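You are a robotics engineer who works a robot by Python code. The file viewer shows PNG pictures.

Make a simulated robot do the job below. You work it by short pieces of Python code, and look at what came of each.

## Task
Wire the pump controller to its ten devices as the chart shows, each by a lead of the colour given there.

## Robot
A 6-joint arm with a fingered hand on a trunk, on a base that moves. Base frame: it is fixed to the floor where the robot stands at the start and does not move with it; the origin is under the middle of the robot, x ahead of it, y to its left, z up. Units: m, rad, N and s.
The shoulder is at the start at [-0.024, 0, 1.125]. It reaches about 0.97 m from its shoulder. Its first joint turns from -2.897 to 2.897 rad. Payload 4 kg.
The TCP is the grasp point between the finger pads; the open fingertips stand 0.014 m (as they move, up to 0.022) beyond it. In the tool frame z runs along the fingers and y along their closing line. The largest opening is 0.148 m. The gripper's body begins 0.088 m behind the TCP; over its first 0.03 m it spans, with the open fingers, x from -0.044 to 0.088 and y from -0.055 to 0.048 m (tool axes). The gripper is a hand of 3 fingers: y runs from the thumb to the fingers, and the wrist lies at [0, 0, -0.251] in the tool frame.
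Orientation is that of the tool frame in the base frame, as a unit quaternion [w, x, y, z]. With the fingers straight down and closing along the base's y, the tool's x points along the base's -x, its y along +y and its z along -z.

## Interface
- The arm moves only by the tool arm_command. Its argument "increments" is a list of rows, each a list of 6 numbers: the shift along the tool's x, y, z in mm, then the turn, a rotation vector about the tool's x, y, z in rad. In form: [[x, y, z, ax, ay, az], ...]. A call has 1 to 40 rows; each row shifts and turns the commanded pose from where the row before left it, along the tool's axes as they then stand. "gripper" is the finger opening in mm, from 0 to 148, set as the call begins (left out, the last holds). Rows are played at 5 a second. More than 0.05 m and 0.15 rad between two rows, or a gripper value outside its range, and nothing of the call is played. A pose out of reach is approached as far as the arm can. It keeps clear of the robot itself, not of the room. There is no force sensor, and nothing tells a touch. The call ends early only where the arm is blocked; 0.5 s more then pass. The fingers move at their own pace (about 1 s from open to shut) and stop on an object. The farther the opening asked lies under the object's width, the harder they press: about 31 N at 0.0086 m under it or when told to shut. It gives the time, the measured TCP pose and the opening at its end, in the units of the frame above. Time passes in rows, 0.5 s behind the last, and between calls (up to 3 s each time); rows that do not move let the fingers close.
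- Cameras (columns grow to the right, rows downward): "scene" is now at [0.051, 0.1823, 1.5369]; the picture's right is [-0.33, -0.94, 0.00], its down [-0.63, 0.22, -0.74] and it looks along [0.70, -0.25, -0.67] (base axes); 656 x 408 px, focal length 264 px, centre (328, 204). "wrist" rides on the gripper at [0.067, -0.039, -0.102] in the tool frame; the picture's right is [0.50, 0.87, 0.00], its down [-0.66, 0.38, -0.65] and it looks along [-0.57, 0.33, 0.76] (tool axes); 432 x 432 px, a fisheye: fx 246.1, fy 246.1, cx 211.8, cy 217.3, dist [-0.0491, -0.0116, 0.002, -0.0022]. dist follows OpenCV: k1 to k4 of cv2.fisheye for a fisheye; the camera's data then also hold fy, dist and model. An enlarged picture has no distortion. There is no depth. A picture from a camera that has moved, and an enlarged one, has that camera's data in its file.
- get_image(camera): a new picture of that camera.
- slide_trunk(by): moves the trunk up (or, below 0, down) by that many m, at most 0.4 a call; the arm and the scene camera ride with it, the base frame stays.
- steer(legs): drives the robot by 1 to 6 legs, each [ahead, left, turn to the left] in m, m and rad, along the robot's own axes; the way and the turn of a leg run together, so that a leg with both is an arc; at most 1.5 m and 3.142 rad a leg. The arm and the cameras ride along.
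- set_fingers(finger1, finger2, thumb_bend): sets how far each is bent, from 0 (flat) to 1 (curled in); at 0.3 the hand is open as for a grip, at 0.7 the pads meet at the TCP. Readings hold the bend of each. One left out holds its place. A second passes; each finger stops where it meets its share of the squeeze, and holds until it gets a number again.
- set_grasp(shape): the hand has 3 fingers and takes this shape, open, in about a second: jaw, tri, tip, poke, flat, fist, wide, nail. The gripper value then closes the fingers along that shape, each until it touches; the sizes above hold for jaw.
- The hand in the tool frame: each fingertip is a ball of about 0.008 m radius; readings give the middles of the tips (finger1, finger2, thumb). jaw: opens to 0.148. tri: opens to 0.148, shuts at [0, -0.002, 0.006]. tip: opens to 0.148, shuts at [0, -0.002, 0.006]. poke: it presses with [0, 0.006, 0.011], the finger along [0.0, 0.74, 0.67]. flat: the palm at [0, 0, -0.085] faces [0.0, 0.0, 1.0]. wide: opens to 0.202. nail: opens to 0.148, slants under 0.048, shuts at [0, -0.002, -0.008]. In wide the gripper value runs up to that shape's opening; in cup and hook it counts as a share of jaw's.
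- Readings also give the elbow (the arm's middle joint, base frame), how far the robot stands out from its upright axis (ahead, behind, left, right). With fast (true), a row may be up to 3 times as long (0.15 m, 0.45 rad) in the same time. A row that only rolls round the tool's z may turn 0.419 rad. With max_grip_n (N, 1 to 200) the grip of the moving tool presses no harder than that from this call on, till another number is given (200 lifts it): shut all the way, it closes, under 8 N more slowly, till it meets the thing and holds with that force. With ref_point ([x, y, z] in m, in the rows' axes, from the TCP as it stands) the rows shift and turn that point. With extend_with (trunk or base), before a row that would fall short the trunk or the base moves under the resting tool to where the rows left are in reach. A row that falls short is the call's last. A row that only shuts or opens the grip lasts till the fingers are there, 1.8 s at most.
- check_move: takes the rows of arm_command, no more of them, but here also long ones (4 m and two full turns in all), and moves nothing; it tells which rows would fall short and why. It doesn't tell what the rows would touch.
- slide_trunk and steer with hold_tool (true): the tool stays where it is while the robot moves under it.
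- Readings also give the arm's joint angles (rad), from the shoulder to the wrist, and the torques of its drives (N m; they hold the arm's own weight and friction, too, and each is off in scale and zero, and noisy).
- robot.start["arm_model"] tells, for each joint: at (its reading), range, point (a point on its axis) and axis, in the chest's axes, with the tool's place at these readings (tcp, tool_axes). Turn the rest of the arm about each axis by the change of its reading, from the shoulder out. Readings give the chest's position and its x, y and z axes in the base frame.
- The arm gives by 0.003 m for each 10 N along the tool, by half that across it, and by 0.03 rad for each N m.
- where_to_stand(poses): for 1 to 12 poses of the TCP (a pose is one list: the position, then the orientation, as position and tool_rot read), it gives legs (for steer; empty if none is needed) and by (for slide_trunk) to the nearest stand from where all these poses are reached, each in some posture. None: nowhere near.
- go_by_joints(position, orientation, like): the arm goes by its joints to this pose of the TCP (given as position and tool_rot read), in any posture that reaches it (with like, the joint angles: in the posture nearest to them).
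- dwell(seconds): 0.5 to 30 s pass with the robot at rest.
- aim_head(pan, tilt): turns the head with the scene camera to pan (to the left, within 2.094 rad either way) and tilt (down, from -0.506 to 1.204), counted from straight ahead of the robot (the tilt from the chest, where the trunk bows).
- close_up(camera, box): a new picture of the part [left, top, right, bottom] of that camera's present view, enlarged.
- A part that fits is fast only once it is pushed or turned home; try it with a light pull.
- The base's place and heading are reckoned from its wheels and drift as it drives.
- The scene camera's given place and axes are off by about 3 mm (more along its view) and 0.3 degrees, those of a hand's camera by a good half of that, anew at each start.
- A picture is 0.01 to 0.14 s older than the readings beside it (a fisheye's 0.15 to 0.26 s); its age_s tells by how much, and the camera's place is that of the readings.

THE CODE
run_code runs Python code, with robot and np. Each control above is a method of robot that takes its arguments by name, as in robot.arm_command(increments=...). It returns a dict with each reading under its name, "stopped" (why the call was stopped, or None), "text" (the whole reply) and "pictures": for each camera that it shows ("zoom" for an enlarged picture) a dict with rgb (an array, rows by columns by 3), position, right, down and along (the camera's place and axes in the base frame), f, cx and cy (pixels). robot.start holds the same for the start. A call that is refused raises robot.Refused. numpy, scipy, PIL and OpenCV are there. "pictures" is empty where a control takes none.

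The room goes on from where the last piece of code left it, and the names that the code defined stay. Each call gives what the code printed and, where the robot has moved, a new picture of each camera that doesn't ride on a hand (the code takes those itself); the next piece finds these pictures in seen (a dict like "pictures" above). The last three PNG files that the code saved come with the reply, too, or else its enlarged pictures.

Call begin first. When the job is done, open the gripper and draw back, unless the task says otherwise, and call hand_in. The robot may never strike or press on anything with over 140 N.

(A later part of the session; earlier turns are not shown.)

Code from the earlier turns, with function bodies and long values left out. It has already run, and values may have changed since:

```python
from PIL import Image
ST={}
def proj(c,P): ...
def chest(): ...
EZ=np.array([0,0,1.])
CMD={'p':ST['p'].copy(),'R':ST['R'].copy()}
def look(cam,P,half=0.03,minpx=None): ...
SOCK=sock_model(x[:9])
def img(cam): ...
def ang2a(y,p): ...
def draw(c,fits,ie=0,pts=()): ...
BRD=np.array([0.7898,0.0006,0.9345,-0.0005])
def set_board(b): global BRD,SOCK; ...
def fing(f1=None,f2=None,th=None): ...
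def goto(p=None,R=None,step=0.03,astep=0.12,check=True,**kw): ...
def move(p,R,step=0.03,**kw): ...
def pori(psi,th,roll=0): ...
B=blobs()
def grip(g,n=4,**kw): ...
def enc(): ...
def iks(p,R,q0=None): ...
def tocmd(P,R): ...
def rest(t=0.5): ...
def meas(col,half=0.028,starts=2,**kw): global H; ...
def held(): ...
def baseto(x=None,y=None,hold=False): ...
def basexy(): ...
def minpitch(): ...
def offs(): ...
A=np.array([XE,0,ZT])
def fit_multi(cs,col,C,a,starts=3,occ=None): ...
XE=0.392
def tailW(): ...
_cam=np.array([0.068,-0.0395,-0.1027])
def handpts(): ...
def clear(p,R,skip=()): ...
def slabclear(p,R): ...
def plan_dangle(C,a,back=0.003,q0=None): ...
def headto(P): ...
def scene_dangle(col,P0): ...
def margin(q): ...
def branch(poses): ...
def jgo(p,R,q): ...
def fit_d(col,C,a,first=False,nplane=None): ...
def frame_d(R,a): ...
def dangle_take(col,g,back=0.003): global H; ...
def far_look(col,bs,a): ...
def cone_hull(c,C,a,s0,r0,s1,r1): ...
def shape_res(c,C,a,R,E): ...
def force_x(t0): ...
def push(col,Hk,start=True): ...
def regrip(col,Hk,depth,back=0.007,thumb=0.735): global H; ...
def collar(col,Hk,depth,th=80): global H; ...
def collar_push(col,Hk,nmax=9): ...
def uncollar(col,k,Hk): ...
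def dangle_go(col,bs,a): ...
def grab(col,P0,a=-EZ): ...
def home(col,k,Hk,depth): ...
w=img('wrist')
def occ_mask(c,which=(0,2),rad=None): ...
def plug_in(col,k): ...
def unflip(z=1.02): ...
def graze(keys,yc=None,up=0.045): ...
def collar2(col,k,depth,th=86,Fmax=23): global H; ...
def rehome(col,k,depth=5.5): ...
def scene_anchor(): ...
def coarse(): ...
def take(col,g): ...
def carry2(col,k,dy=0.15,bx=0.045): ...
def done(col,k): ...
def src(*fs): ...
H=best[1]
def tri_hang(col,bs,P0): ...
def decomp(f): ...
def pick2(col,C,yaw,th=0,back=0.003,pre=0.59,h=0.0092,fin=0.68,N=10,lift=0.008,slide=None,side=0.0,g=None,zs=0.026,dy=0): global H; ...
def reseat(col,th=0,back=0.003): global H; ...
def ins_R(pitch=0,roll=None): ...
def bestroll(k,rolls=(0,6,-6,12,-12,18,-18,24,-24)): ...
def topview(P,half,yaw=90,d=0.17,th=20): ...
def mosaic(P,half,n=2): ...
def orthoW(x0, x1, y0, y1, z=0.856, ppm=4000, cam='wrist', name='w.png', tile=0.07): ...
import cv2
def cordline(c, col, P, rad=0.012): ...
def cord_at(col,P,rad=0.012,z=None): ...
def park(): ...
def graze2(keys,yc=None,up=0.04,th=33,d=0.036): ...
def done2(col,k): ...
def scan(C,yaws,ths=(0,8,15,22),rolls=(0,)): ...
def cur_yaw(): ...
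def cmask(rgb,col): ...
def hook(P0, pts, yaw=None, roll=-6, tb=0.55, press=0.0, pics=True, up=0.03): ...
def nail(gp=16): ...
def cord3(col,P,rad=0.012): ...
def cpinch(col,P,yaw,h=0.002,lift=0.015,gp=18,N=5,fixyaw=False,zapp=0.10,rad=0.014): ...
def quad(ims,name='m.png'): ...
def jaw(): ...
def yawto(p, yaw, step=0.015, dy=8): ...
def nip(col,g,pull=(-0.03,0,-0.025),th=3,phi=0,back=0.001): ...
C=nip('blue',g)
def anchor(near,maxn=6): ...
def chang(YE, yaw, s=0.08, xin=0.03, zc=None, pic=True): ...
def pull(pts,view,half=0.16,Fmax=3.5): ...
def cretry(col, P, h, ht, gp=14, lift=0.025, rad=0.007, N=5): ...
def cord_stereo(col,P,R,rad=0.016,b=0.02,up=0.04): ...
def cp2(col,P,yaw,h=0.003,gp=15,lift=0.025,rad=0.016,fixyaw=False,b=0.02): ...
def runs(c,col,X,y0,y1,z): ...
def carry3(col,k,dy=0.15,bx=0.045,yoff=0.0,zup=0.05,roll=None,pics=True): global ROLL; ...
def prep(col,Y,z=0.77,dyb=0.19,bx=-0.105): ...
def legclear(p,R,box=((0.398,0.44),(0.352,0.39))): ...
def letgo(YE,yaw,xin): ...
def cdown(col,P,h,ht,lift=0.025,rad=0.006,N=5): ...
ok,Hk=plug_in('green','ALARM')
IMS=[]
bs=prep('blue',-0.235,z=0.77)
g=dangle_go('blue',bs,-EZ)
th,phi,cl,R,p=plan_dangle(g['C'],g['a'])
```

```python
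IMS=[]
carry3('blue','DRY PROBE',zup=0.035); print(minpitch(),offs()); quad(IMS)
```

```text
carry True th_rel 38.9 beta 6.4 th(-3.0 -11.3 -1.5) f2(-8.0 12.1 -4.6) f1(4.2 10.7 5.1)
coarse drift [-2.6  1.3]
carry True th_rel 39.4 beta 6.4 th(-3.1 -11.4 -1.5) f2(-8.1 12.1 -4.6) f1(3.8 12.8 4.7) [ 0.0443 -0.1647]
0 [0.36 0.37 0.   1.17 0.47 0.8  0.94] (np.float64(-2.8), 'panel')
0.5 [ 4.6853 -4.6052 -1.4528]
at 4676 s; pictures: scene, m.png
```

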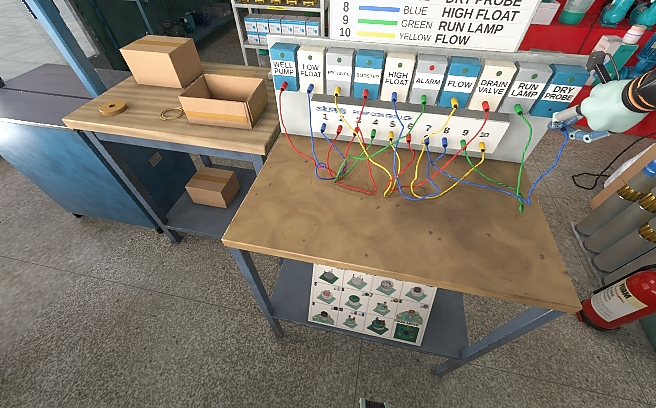

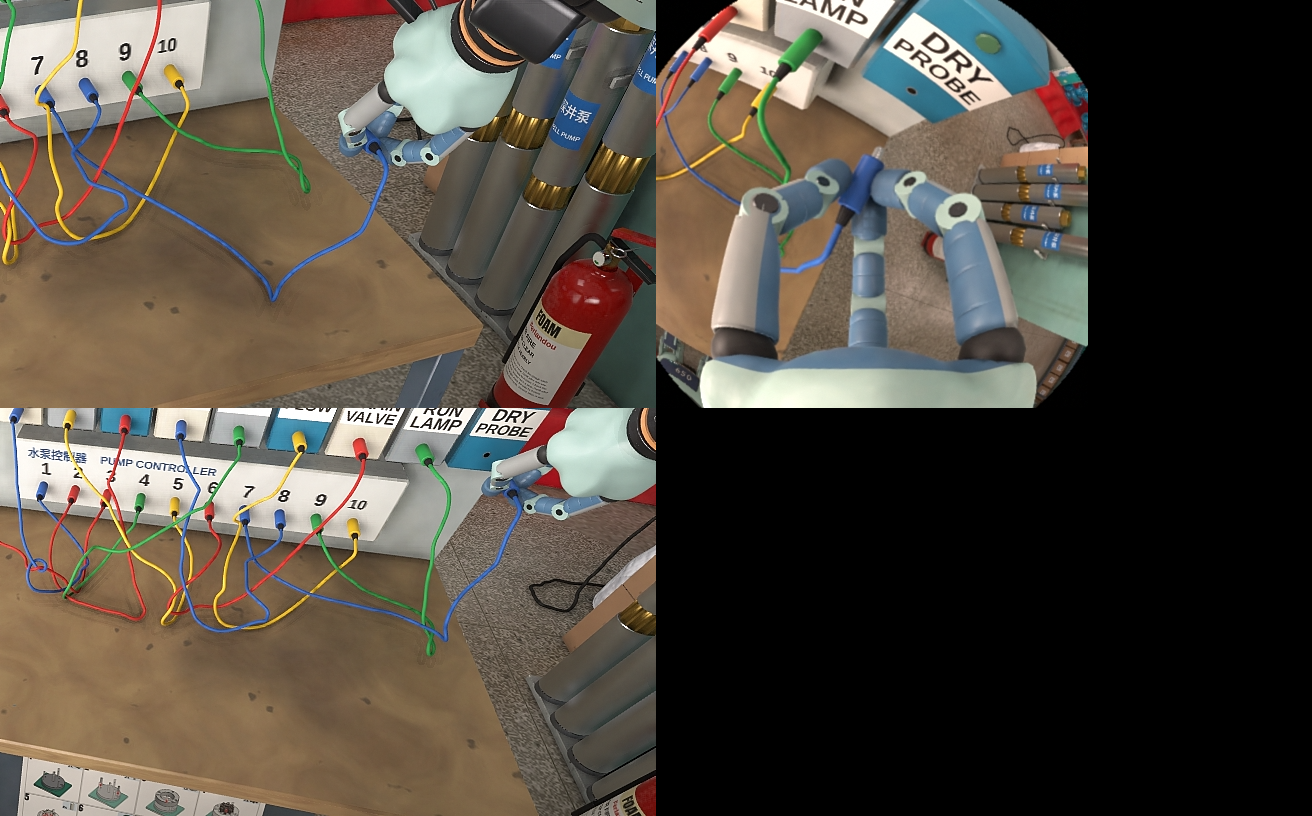

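```python
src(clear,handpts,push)
n=ang2a(BRD[3],0); S=SOCK['DRY PROBE']
for pit in (0.5,2,4,6):
    R=ins_R(pit); p=tocmd(S+n*0.005,R); print(pit,clear(p,R))
hp=handpts(); print(type(hp), [np.shape(x) for x in hp] if isinstance(hp,tuple) else np.shape(hp))
```

```text
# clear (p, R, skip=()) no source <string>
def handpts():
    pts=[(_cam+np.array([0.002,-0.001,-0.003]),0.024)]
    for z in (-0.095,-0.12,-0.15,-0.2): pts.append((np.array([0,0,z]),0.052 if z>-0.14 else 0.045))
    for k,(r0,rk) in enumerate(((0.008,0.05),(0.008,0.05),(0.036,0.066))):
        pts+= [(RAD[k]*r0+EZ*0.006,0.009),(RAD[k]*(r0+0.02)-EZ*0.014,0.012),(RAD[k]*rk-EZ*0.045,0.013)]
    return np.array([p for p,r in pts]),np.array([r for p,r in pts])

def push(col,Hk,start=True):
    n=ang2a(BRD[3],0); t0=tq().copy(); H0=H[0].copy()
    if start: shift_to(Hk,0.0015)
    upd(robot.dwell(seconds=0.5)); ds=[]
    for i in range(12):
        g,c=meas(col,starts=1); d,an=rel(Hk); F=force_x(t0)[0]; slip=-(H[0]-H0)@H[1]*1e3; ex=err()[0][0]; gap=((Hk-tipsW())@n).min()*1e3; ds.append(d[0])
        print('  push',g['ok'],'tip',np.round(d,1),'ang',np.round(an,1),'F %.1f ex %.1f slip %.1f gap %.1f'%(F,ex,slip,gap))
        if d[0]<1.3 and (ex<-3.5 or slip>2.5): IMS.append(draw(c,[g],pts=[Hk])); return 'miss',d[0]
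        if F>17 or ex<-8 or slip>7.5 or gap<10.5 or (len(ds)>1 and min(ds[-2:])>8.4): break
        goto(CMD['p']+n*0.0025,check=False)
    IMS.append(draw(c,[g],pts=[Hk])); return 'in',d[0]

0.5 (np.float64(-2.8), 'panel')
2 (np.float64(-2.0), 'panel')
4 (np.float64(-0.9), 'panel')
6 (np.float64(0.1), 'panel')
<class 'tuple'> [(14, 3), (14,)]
at 4676 s; pictures: none, as the robot has not moved
```

```python
IMS=[]
g,c=meas('blue',starts=3); IMS.append(draw(c,[g])); print(g['ok'],enc(),offs(),np.round(H[0],4),np.round(H[1],3))
pts,rad=handpts(); R=ins_R(minpitch()); p=tocmd(S+n*0.005,R); Q=p+pts@R.T
print(clear(p,R))
for q_,r_ in zip(Q,rad): print(np.round((q_-S)*1e3,0), 'gap %.1f'%((-(q_-S)@n-r_)*1e3))
quad(IMS)
```

```text
True th_rel 40.0 beta 6.3 th(-3.1 -11.4 -1.7) f2(-8.1 12.0 -4.9) f1(3.7 12.8 4.5) [ 4.5354 -4.8835 -1.6548] [ 0.0031 -0.0055  0.009 ] [0.763 0.085 0.641]
(np.float64(-2.4), 'panel')
[-46.  32. 130.] gap 21.9
[-88. -12.  77.] gap 36.5
[-105.  -14.   96.] gap 52.7
[-124.  -16.  119.] gap 79.1
[-156.  -19.  157.] gap 111.5
[-17. -10.   5.] gap 8.5
[-16. -19.  31.] gap 4.5
[-21. -31.  67.] gap 8.2
[-28. -11.  -4.] gap 19.0
[-53. -23.  -0.] gap 41.2
[-86. -37.  11.] gap 73.8
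[-26.  30.   0.] gap 17.2
[-41.  48.  15.] gap 28.8
[-62.  57.  39.] gap 48.7
at 4676 s; pictures: m.png
```

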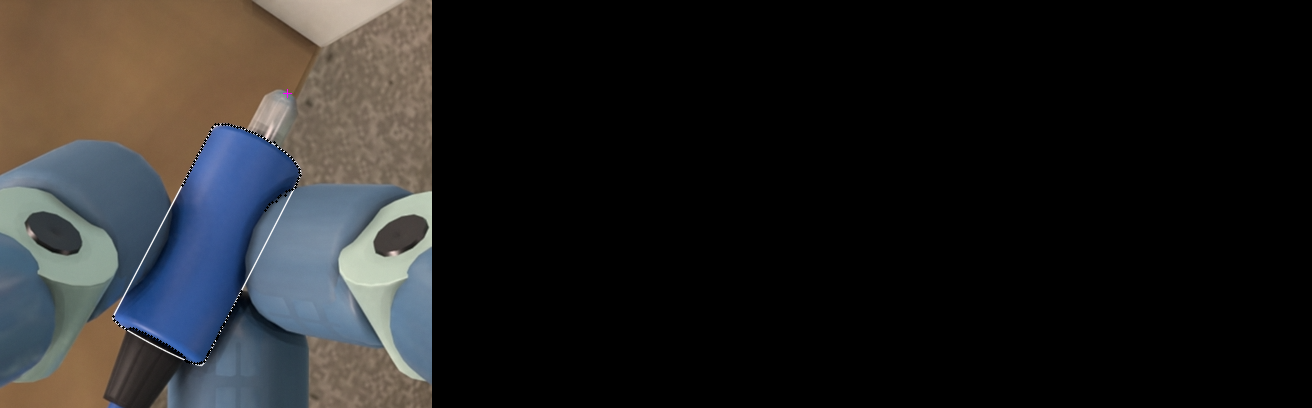

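```python
IMS=[]
ok,Hk=plug_in('blue','DRY PROBE'); print(ok); ROLL=0
if ok: done2('blue','DRY PROBE')
quad(IMS[-4:])
```

```text
aim True 112/125 ['DRY PROBE'] [ 5.6  1.2 -0.   0.7] res 0.0 tip [-46.2  -0.7   1.1] ang [0.2 0.2] th 39.9
aim True 109/126 ['DRY PROBE'] [0.9 0.4 0.  0.3] res 0.0 tip [-10.   -1.5   0. ] ang [0.2 0.4] th 40.0
  push True tip [0.5 0.1 0.7] ang [-1.   1.3] F 0.5 ex -1.1 slip 0.2 gap 19.9
  push True tip [1.3 0.5 0.2] ang [-1.1  0.4] F 3.1 ex -2.6 slip 0.4 gap 18.9
  push True tip [2.4 0.3 1. ] ang [-1.9  0.9] F 4.4 ex -3.4 slip 1.0 gap 18.9
  push True tip [4.8 0.2 1.5] ang [-1.7  0.9] F 6.8 ex -3.3 slip 1.2 gap 16.3
  push True tip [4.5 0.2 1.7] ang [-2.  -0.1] F 7.0 ex -3.6 slip 3.7 gap 15.2
  push True tip [4.3 0.1 0.4] ang [-1.7 -1.6] F 6.6 ex -3.8 slip 6.2 gap 12.9
  push True tip [ 4.9 -0.2  0.6] ang [-1.3 -3. ] F 9.0 ex -3.4 slip 8.5 gap 10.4
('in', np.float64(4.9203467949227955))
 loose True [ 4.  -1.2 -0.9] [-2.  -0.3]
  0N/43.3 -1N/41.1 1N/39.6 10N/39.7 11N/38.8 12N/35.0 13N/34.3 16N/34.0 wig 16N/34.3 23N/34.3
final True 77 [ 9.1 -0.  -0.5] [1.   0.04 0.02]
True
0.045 (np.float64(7.4), 'panel')
at 4714 s; pictures: scene, m.png
```

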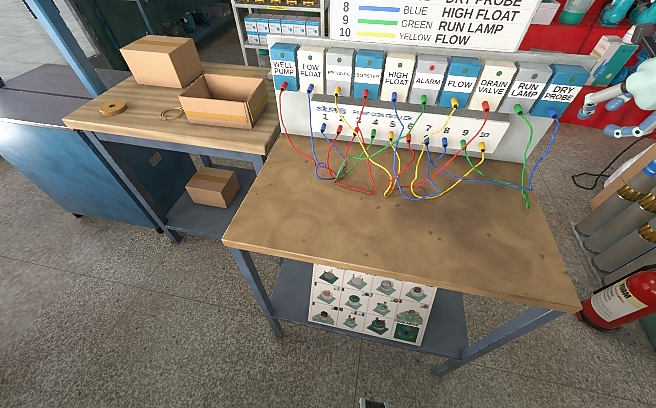

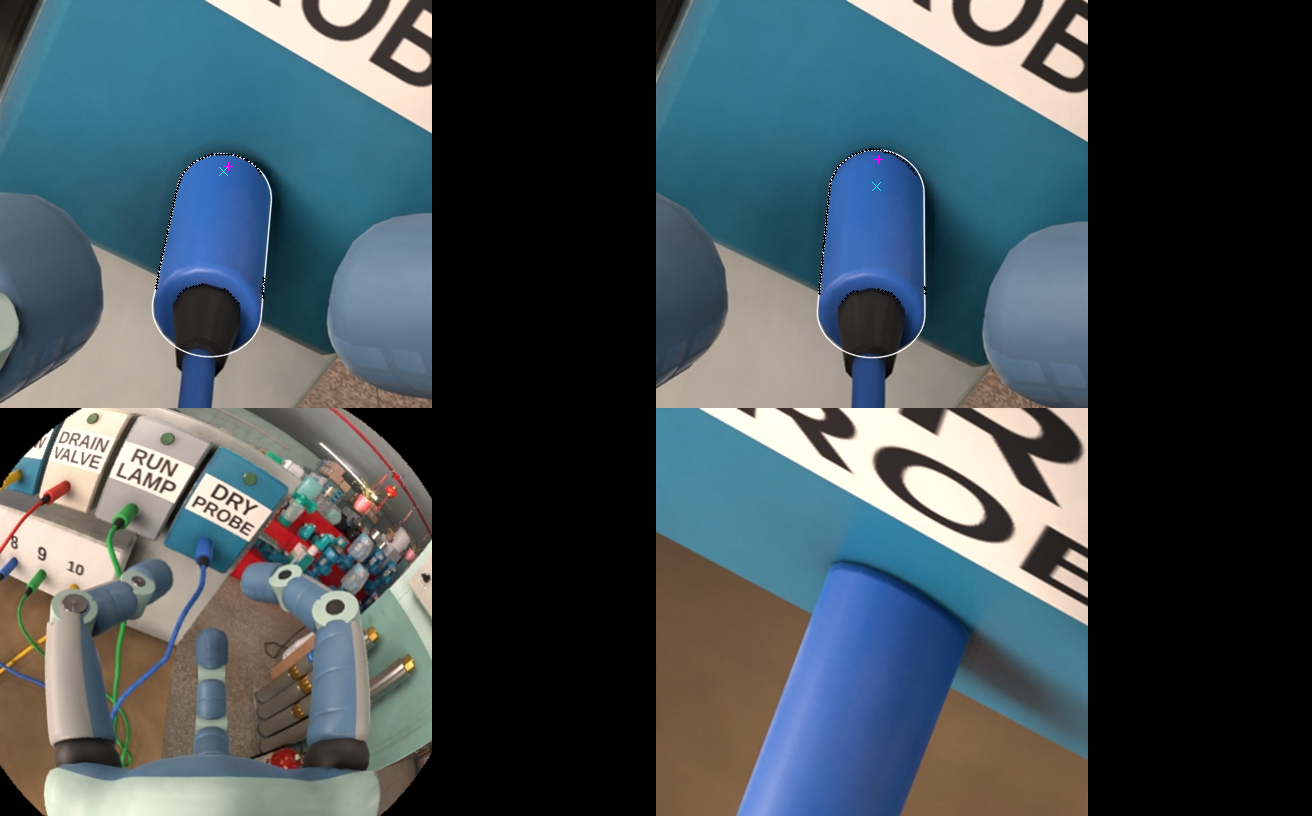

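```python
IMS=[]
UPK=['WELL PUMP','LOW FLOAT','PRESSURE','BOOSTER','HIGH FLOAT','ALARM','FLOW','DRAIN VALVE','RUN LAMP','DRY PROBE']
def lab(c,t,sz=(324,324)):
    im=cv2.resize(c['rgb'],sz,interpolation=cv2.INTER_AREA); cv2.putText(im,str(t),(4,18),0,0.6,(0,0,0),3); cv2.putText(im,str(t),(4,18),0,0.6,(255,255,255),1); return im
def sheet(ims,n=4,name='s.png'):
    h,w=ims[0].shape[:2]; r=(len(ims)+n-1)//n; out=np.zeros((r*h,n*w,3),np.uint8)
    for i,im in enumerate(ims): out[i//n*h:(i//n+1)*h,i%n*w:(i%n+1)*w]=im
    Image.fromarray(out).save(name)
def inspect_at(yc,keys,up=0.05,th=33):
    S=SOCK['ALARM']; R=pori(0,th); cam=R@_cam; x=np.interp(yc,[SOCK['DRY PROBE'][1],SOCK['WELL PUMP'][1]],[SOCK['DRY PROBE'][0],SOCK['WELL PUMP'][0]])
    for d in (0.036,0.040,0.045,0.05,0.055):
        p=np.array([x-d-cam[0],yc-cam[1],S[2]+up])
        if clear(p,R)[0]>9: break
    move(p+[-0.04,0,0.005],R); goto(p,R); rest()
    out=[lab(look('wrist',SOCK[k]+[-0.005,0,0],0.013 if isinstance(k,str) else 0.016),k) for k in keys]; w=img('wrist'); goto(p+[-0.04,0,0.005],R); return out,w
jaw(); grip(100)
baseto(0.03,-0.06); coarse()
A,w=inspect_at(-0.215,['RUN LAMP','DRAIN VALVE',10,9]); IMS.append(w)
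B,w=inspect_at(-0.14,['FLOW',9,8,7]); IMS.append(w)
C,w=inspect_at(-0.065,['ALARM',8,7,6]); IMS.append(w)
sheet(A+B+C)
```

```text
coarse drift [-8.6  3.1]
Traceback (most recent call last):
  File "code418", line 18, in <module>
    A,w=inspect_at(-0.215,['RUN LAMP','DRAIN VALVE',10,9]); IMS.append(w)
        ~~~~~~~~~~^^^^^^^^^^^^^^^^^^^^^^^^^^^^^^^^^^^^^^^^
  File "code418", line 14, in inspect_at
    move(p+[-0.04,0,0.005],R); goto(p,R); rest()
                               ~~~~^^^^^
  File "code37", line 30, in goto
    if qs is None: raise RuntimeError('path not ok')
                   ^^^^^^^^^^^^^^^^^^^^^^^^^^^^^^^^^
RuntimeError: path not ok
at 4725 s; pictures: scene, 8168_zoom.png, 8169_zoom.png, 8170_zoom.png
```

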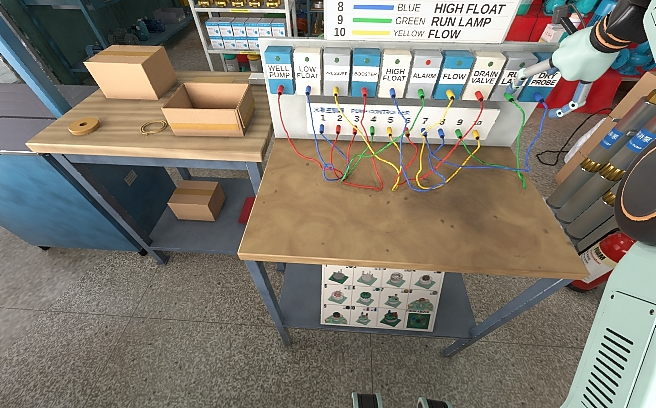

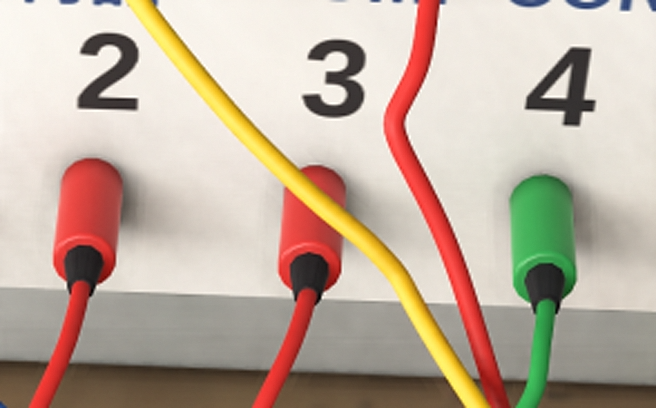

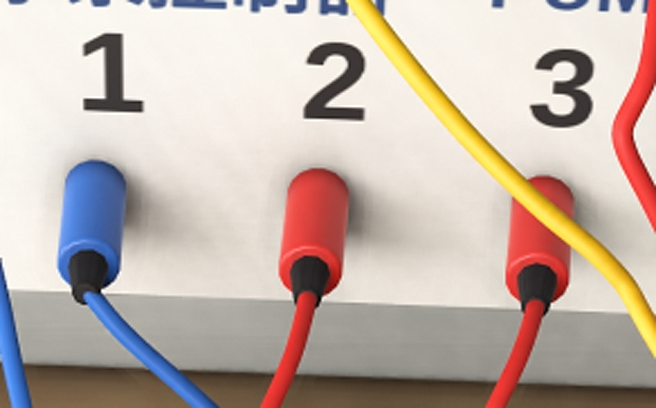

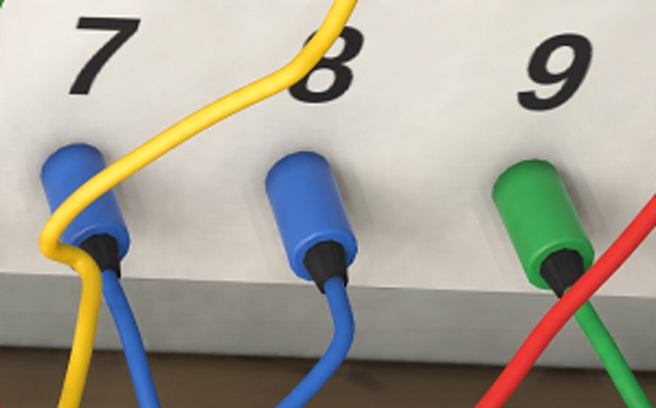

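```python
IMS=[]
print(CMD['p'],basexy(),chest()[0])
baseto(0.06,None,hold=True); print(basexy())
A,w=inspect_at(-0.215,['RUN LAMP','DRAIN VALVE',10,9],up=0.042); IMS.append(w)
B,w=inspect_at(-0.14,['FLOW',9,8,7],up=0.042); IMS.append(w)
C,w=inspect_at(-0.065,['ALARM',8,7,6],up=0.042); IMS.append(w)
sheet(A+B+C)
```

```text
[ 0.7134 -0.2545  1.1052] [ 0.0304 -0.054 ] [-0.0322 -0.0591  0.9778]
[ 0.0608 -0.0525]
at 4736 s; pictures: scene, s.png
```

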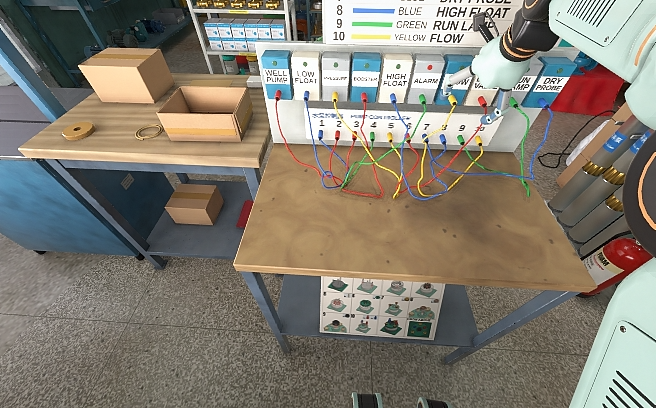

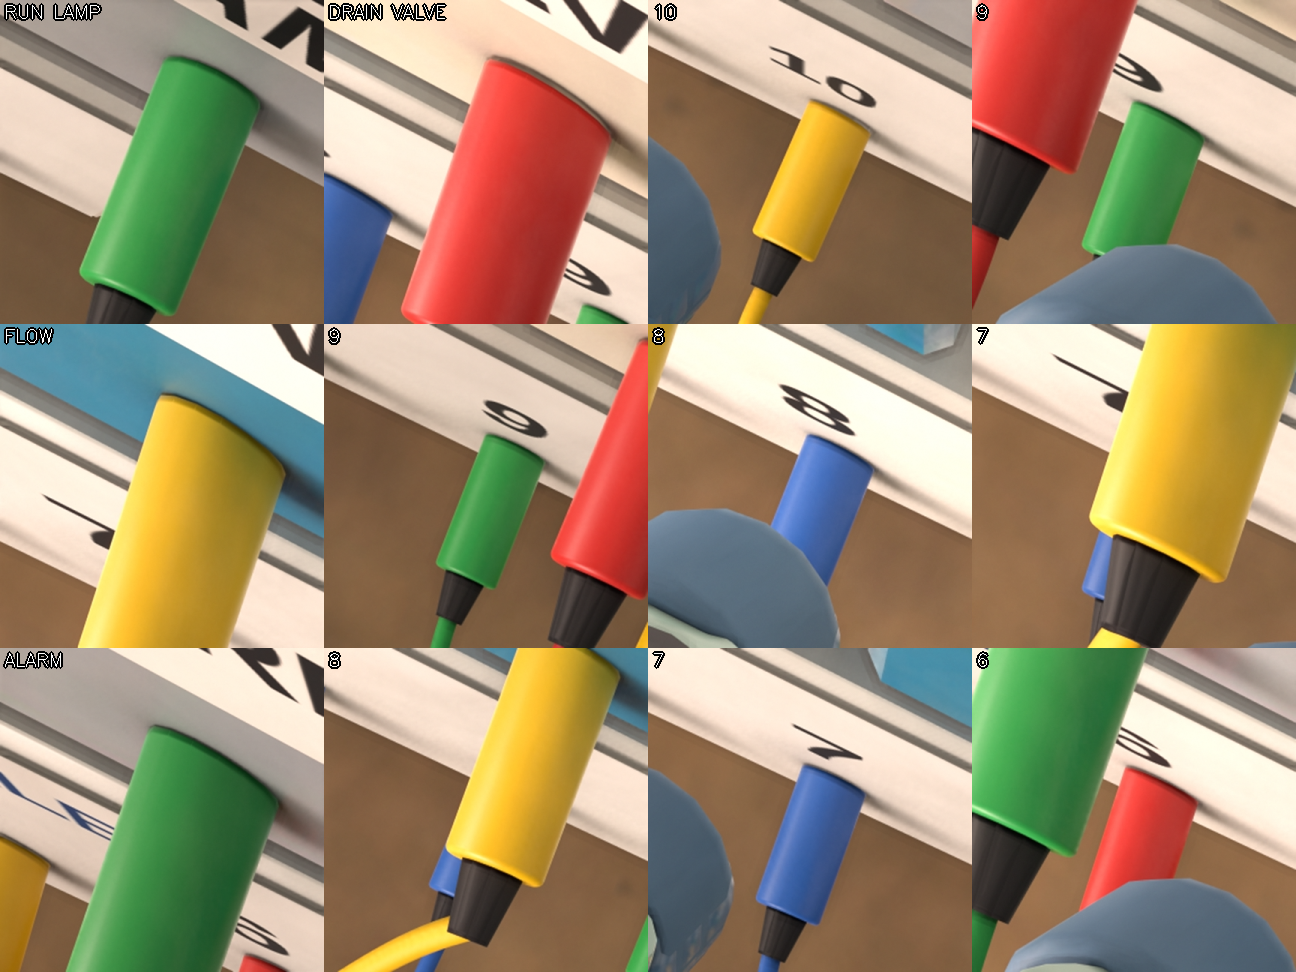

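```python
IMS=[]
goto([0.66,CMD['p'][1],1.11]); baseto(0.055,0.2); coarse()
A,w=inspect_at(0.0,['HIGH FLOAT',6,5,4],up=0.042)
B,w=inspect_at(0.075,['BOOSTER',5,4,3],up=0.042)
C,w=inspect_at(0.15,['PRESSURE',3,2,1],up=0.042)
sheet(A+B+C)
```

```text
coarse drift [3.3 4.6]
at 4753 s; pictures: scene, s.png
```

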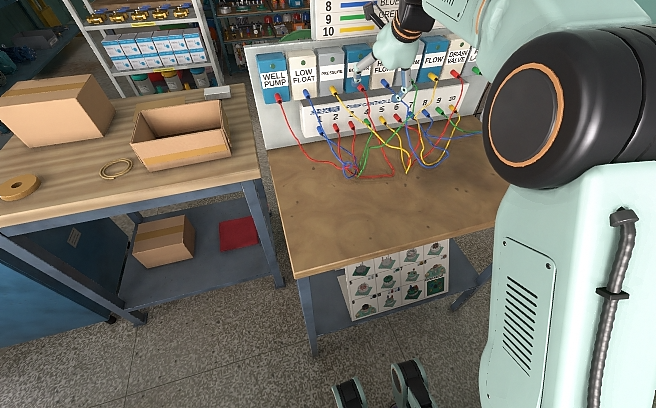

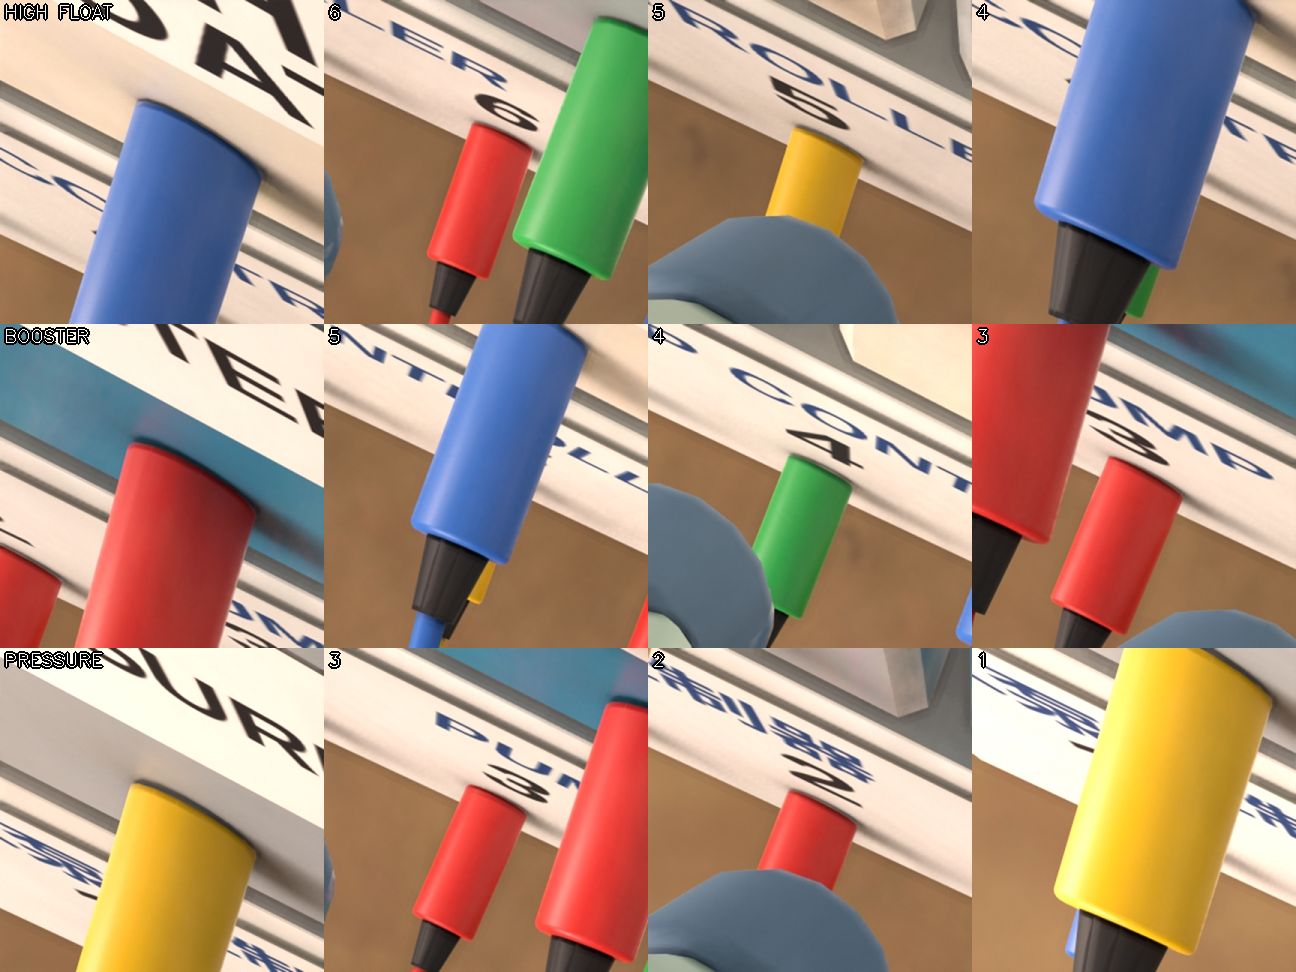

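```python
IMS=[]
goto([0.66,CMD['p'][1],1.11]); baseto(0.055,0.36); coarse()
A,w=inspect_at(0.225,['LOW FLOAT','PRESSURE',2,1],up=0.042)
B,w=inspect_at(0.30,['WELL PUMP','LOW FLOAT',1,'PRESSURE'],up=0.042)
sheet(A+B); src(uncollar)
```

```text
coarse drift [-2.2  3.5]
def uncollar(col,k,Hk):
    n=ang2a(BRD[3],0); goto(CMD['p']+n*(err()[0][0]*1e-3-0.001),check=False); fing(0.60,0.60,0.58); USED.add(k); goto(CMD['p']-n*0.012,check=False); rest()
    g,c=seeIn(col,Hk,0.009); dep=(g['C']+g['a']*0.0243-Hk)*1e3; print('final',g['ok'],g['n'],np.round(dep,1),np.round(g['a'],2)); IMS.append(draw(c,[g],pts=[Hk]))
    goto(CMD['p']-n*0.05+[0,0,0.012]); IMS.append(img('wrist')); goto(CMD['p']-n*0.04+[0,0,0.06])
at 4766 s; pictures: scene, s.png
```

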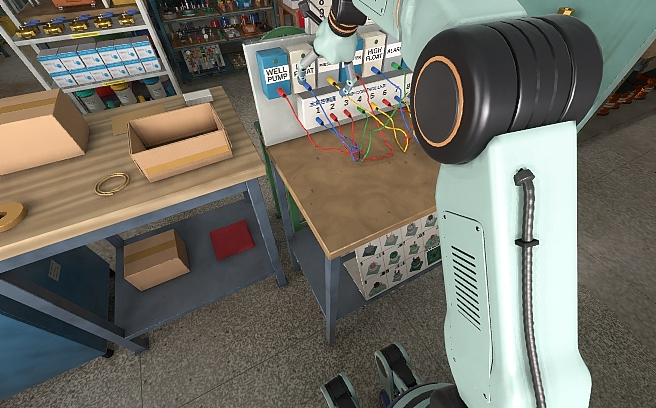

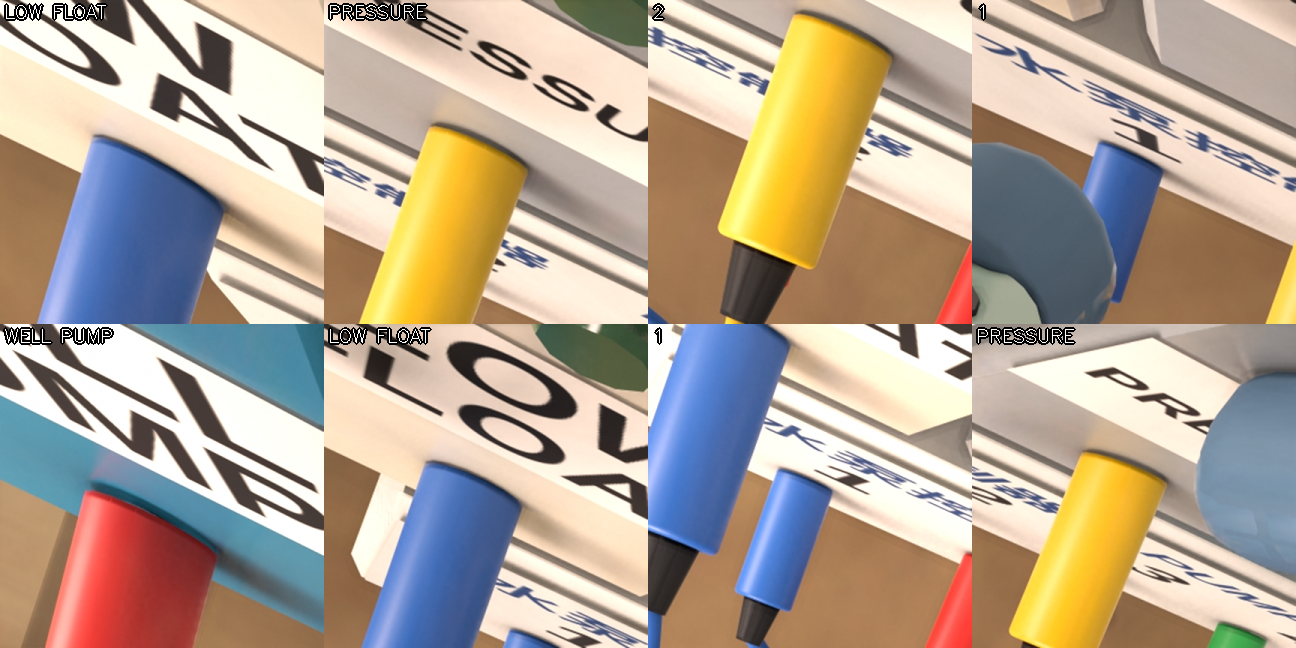

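```python
IMS=[]
def plug_anchor(col,k,apply=True):
    n=ang2a(BRD[3],0); S=SOCK[k].copy(); fing(0.60,0.60,0.58); R=pori(0,86); Pc=np.array([0,-0.003,0.006]); p=S-n*0.12+[0,0,0.045]-R@Pc
    q=min(iks(p,R),key=lambda s:np.abs(s-ST['q']).sum()); jgo(p,R,q); cs=[]; C0=S+n*(0.009-0.0243)
    for dy,dz in ((-0.03,0.012),(0.012,0.03),(-0.005,0.004)):
        goto(S-n*0.082+[0,dy,dz]-R@Pc,R); rest(); cs.append(look('wrist',C0,0.035))
    g=fit_multi(cs,col,C0,n); IMS.extend([draw(c,[g],ie=i) if False else c for i,c in enumerate(cs)])
    Sx=g['C']+g['a']*(0.0243-0.009); d=Sx-S; print(k,g.get('ok'),g.get('n'),'shift',np.round(d*1e3,1),'axis',np.round(g['a'],3)); return g,d,cs
goto([0.66,CMD['p'][1],1.11]); baseto(0.05,0.47); coarse()
g,d,cs=plug_anchor('red','WELL PUMP'); print(g.keys())
ims=[]
for c in cs:
    im=c['rgb'].copy()
    for s in (-0.0153,0,0.0153):
        u=proj(c,(g['C']+g['a']*s)[None])[0]; cv2.drawMarker(im,tuple(u.astype(int)),(255,255,255),cv2.MARKER_CROSS,9)
    ims.append(im)
quad(ims)
```

```text
coarse drift [-1.7  4.9]
WELL PUMP True 198 shift [-7.6 -1.   0.5] axis [0.996 0.074 0.052]
dict_keys(['C', 'a', 'yaw', 'pitch', 'R', 'L', 'n', 'med', 'E', 'ok'])
at 4779 s; pictures: scene, m.png
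```

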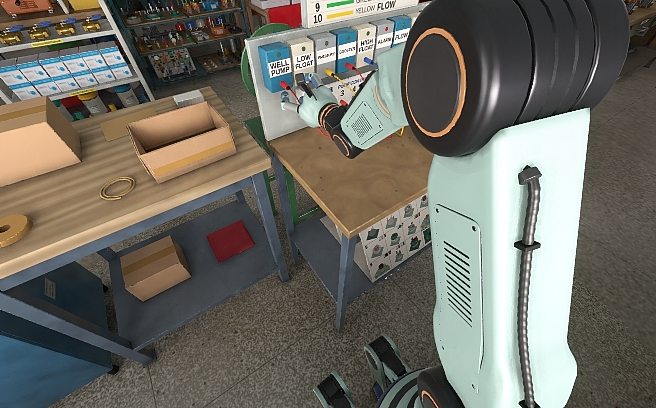

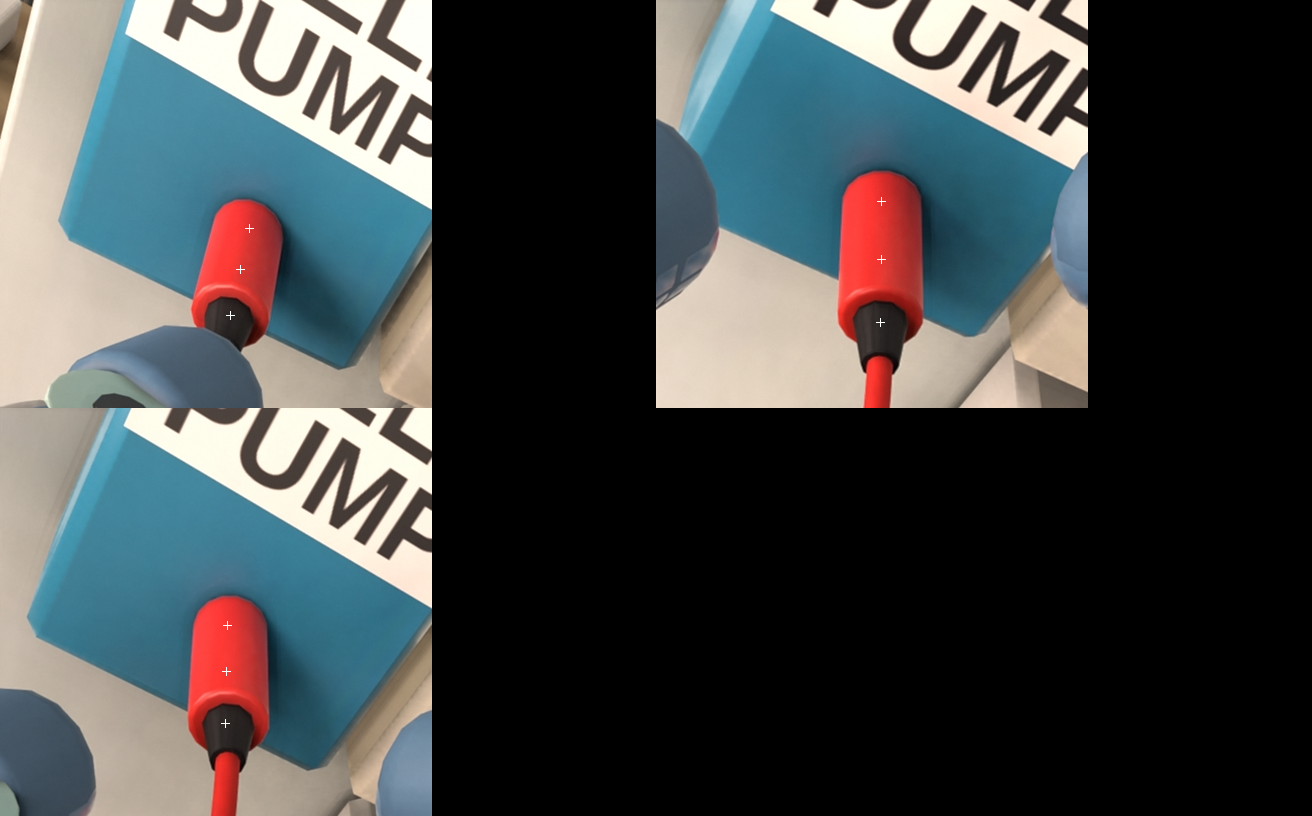

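```python
IMS=[]
def repress(col,k,d):
    set_board(np.array(BRD)+[d[0],d[1],0,0]); Hk=SOCK[k].copy()
    collar2(col,k,8.5,Fmax=16); uncollar(col,k,Hk); unflip(1.13); IMS.extend(graze2([k]))
print(BRD)
repress('red','WELL PUMP',d); quad(IMS[-4:])
```

```text
[0.7935 0.0313 0.9352 0.011 ]
 loose True [9.8 0.1 0.4] [3.7 3.1]
  0N/38.4 0N/36.5 3N/36.9 6N/36.1 6N/32.6 10N/32.3 12N/32.0 19N/31.6 wig 21N/31.5
final True 133 [11.6  0.3  0.7] [ 1.    0.04 -0.  ]
0.036 (np.float64(19.1), 'WELL PUMP')
at 4801 s; pictures: scene, m.png
```

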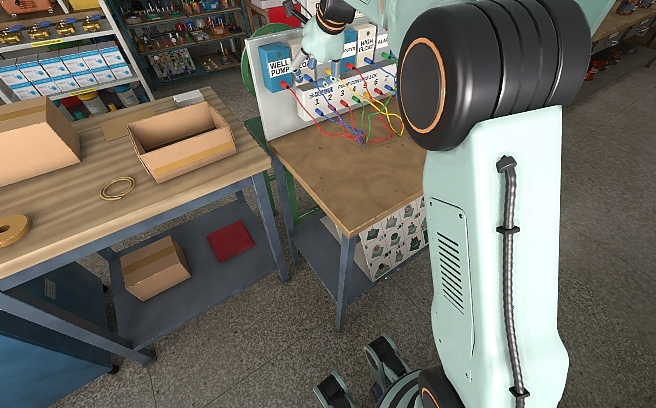

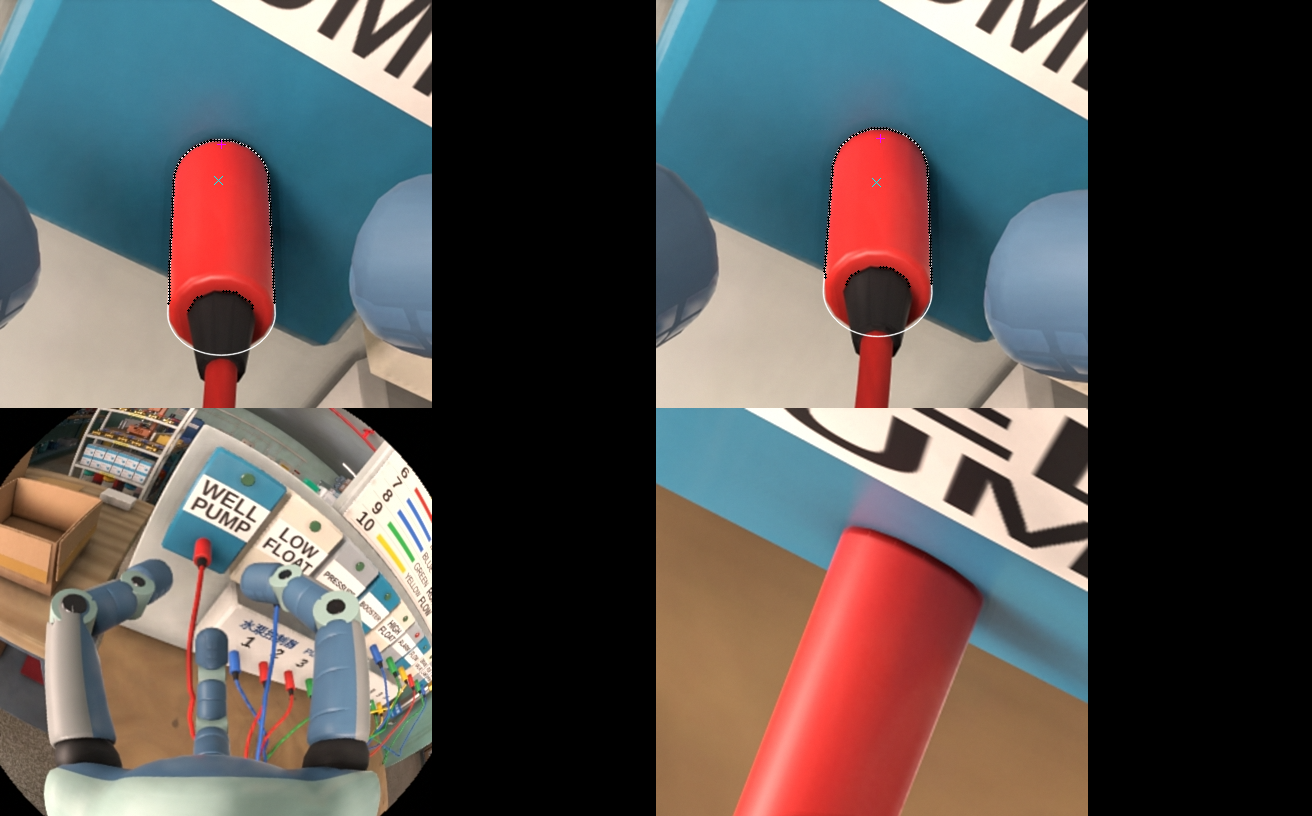

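```python
IMS=[]
goto([0.64,CMD['p'][1],1.12]); baseto(0.045,SOCK['PRESSURE'][1]+0.14); coarse()
g,d,cs=plug_anchor('yellow','PRESSURE'); IMS=[]
if g['ok'] and np.abs(d[:2]).max()<0.012 and abs(d[2])<0.002: repress('yellow','PRESSURE',d)
quad(IMS[-4:] if IMS else cs)
```

```text
coarse drift [8.7 1.9]
PRESSURE True 226 shift [-4.  -0.8  0.4] axis [0.997 0.054 0.047]
 loose True [ 9.3 -0.1  0.3] [2.5 3. ]
  0N/39.2 -0N/38.5 3N/35.7 5N/34.6 7N/33.9 10N/32.3 15N/32.1 wig 14N/31.7 16N/31.7
final True 130 [9.9 0.1 0.1] [1.   0.04 0.01]
0.036 (np.float64(13.9), 'panel')
at 4838 s; pictures: scene, m.png
```

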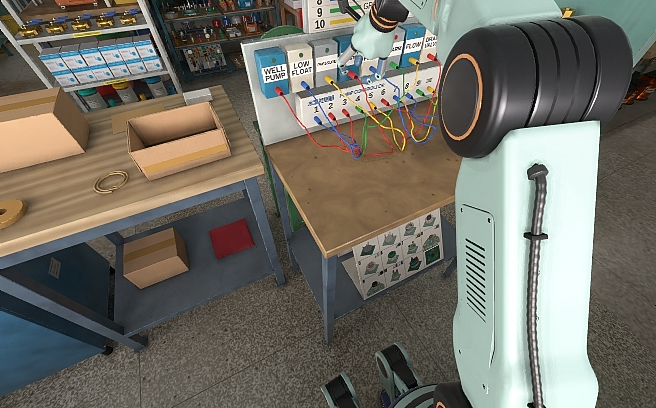

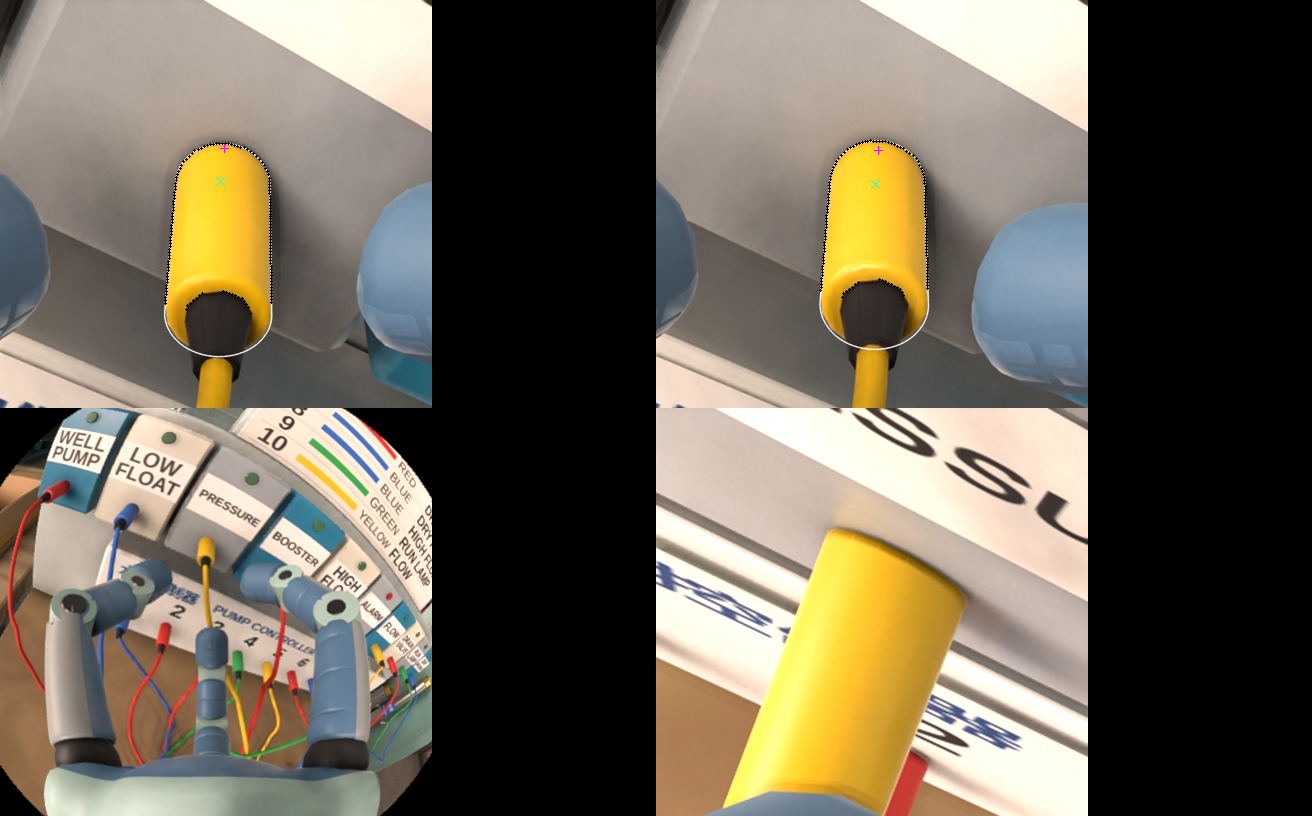

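```python
IMS=[]
goto([0.64,CMD['p'][1],1.12]); baseto(0.045,SOCK['BOOSTER'][1]+0.14)
g,d,cs=plug_anchor('red','BOOSTER'); IMS=[]
if g['ok'] and np.abs(d[:2]).max()<0.012 and abs(d[2])<0.002: repress('red','BOOSTER',d)
quad(IMS[-4:] if IMS else cs)
```

```text
BOOSTER True 185 shift [ 0.6 -0.1  1.9] axis [0.996 0.088 0.006]
 loose True [11.2  0.4 -0.1] [4.7 0.6]
  0N/39.6 -0N/37.4 1N/36.1 4N/35.0 7N/34.1 9N/31.8 12N/30.3
final True 131 [12.   0.7 -0.1] [ 1.    0.07 -0.  ]
0.036 (np.float64(12.5), 'panel')
at 4870 s; pictures: scene, m.png
```

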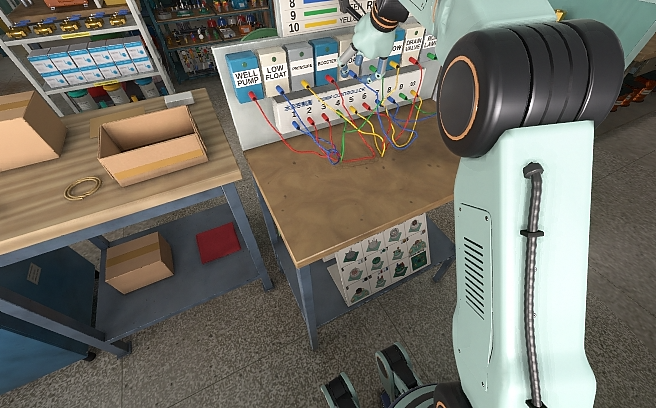

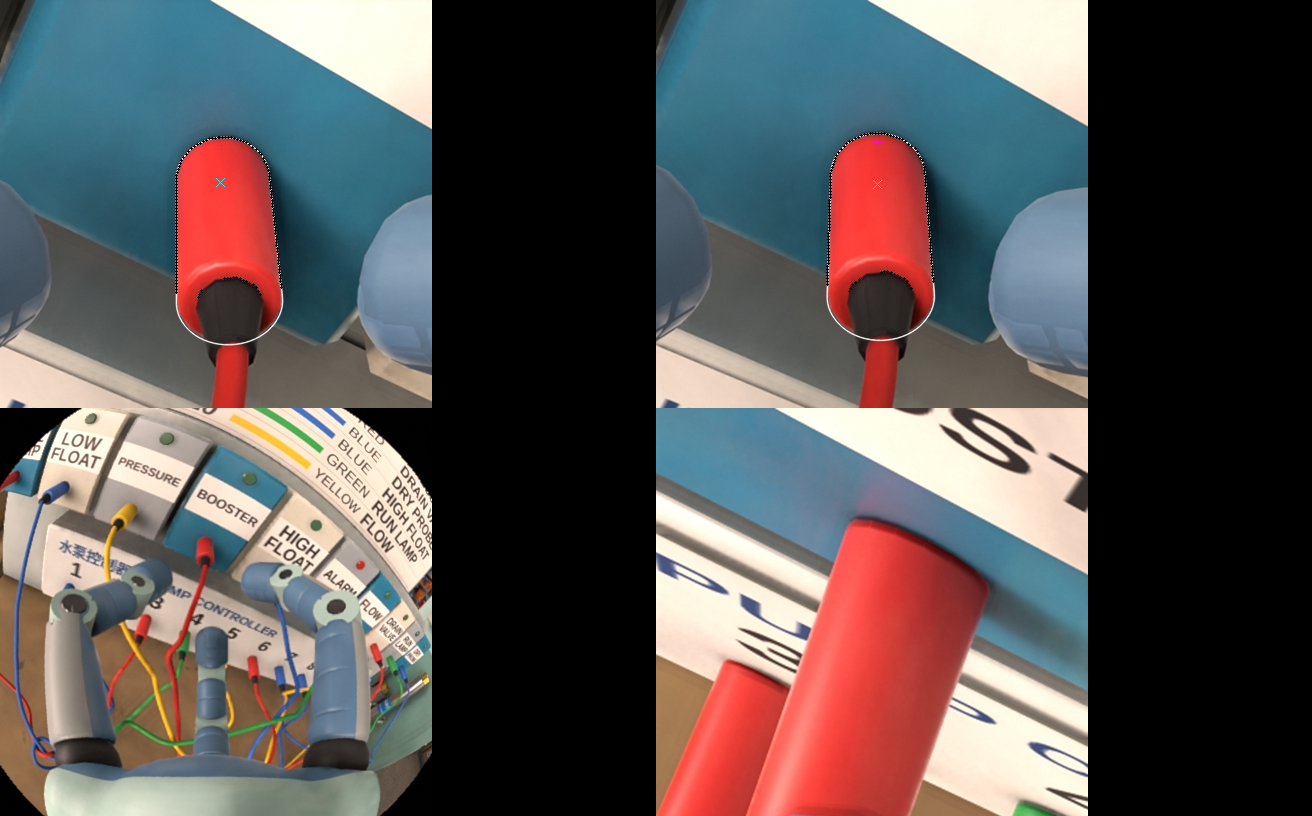

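```python
IMS=[]
goto([0.62,CMD['p'][1],1.13]); baseto(0.045,SOCK['DRAIN VALVE'][1]+0.14); coarse()
g,d,cs=plug_anchor('red','DRAIN VALVE'); IMS=[]
if g['ok'] and np.abs(d[:2]).max()<0.012 and abs(d[2])<0.0025: repress('red','DRAIN VALVE',d)
quad(IMS[-4:] if IMS else cs)
```

```text
coarse drift [4.7 1.9]
DRAIN VALVE True 175 shift [5.9 0.3 0.8] axis [0.998 0.037 0.042]
 loose True [10.  -0.4  0.6] [1.6 2.8]
  0N/39.1 -2N/37.9 -0N/35.8 2N/33.5 5N/34.0 5N/32.3 13N/31.1 15N/30.9 wig 19N/30.7
final True 126 [10.6 -0.5  0.5] [1.   0.05 0.  ]
0.045 (np.float64(7.7), 'panel')
at 4909 s; pictures: scene, m.png
```

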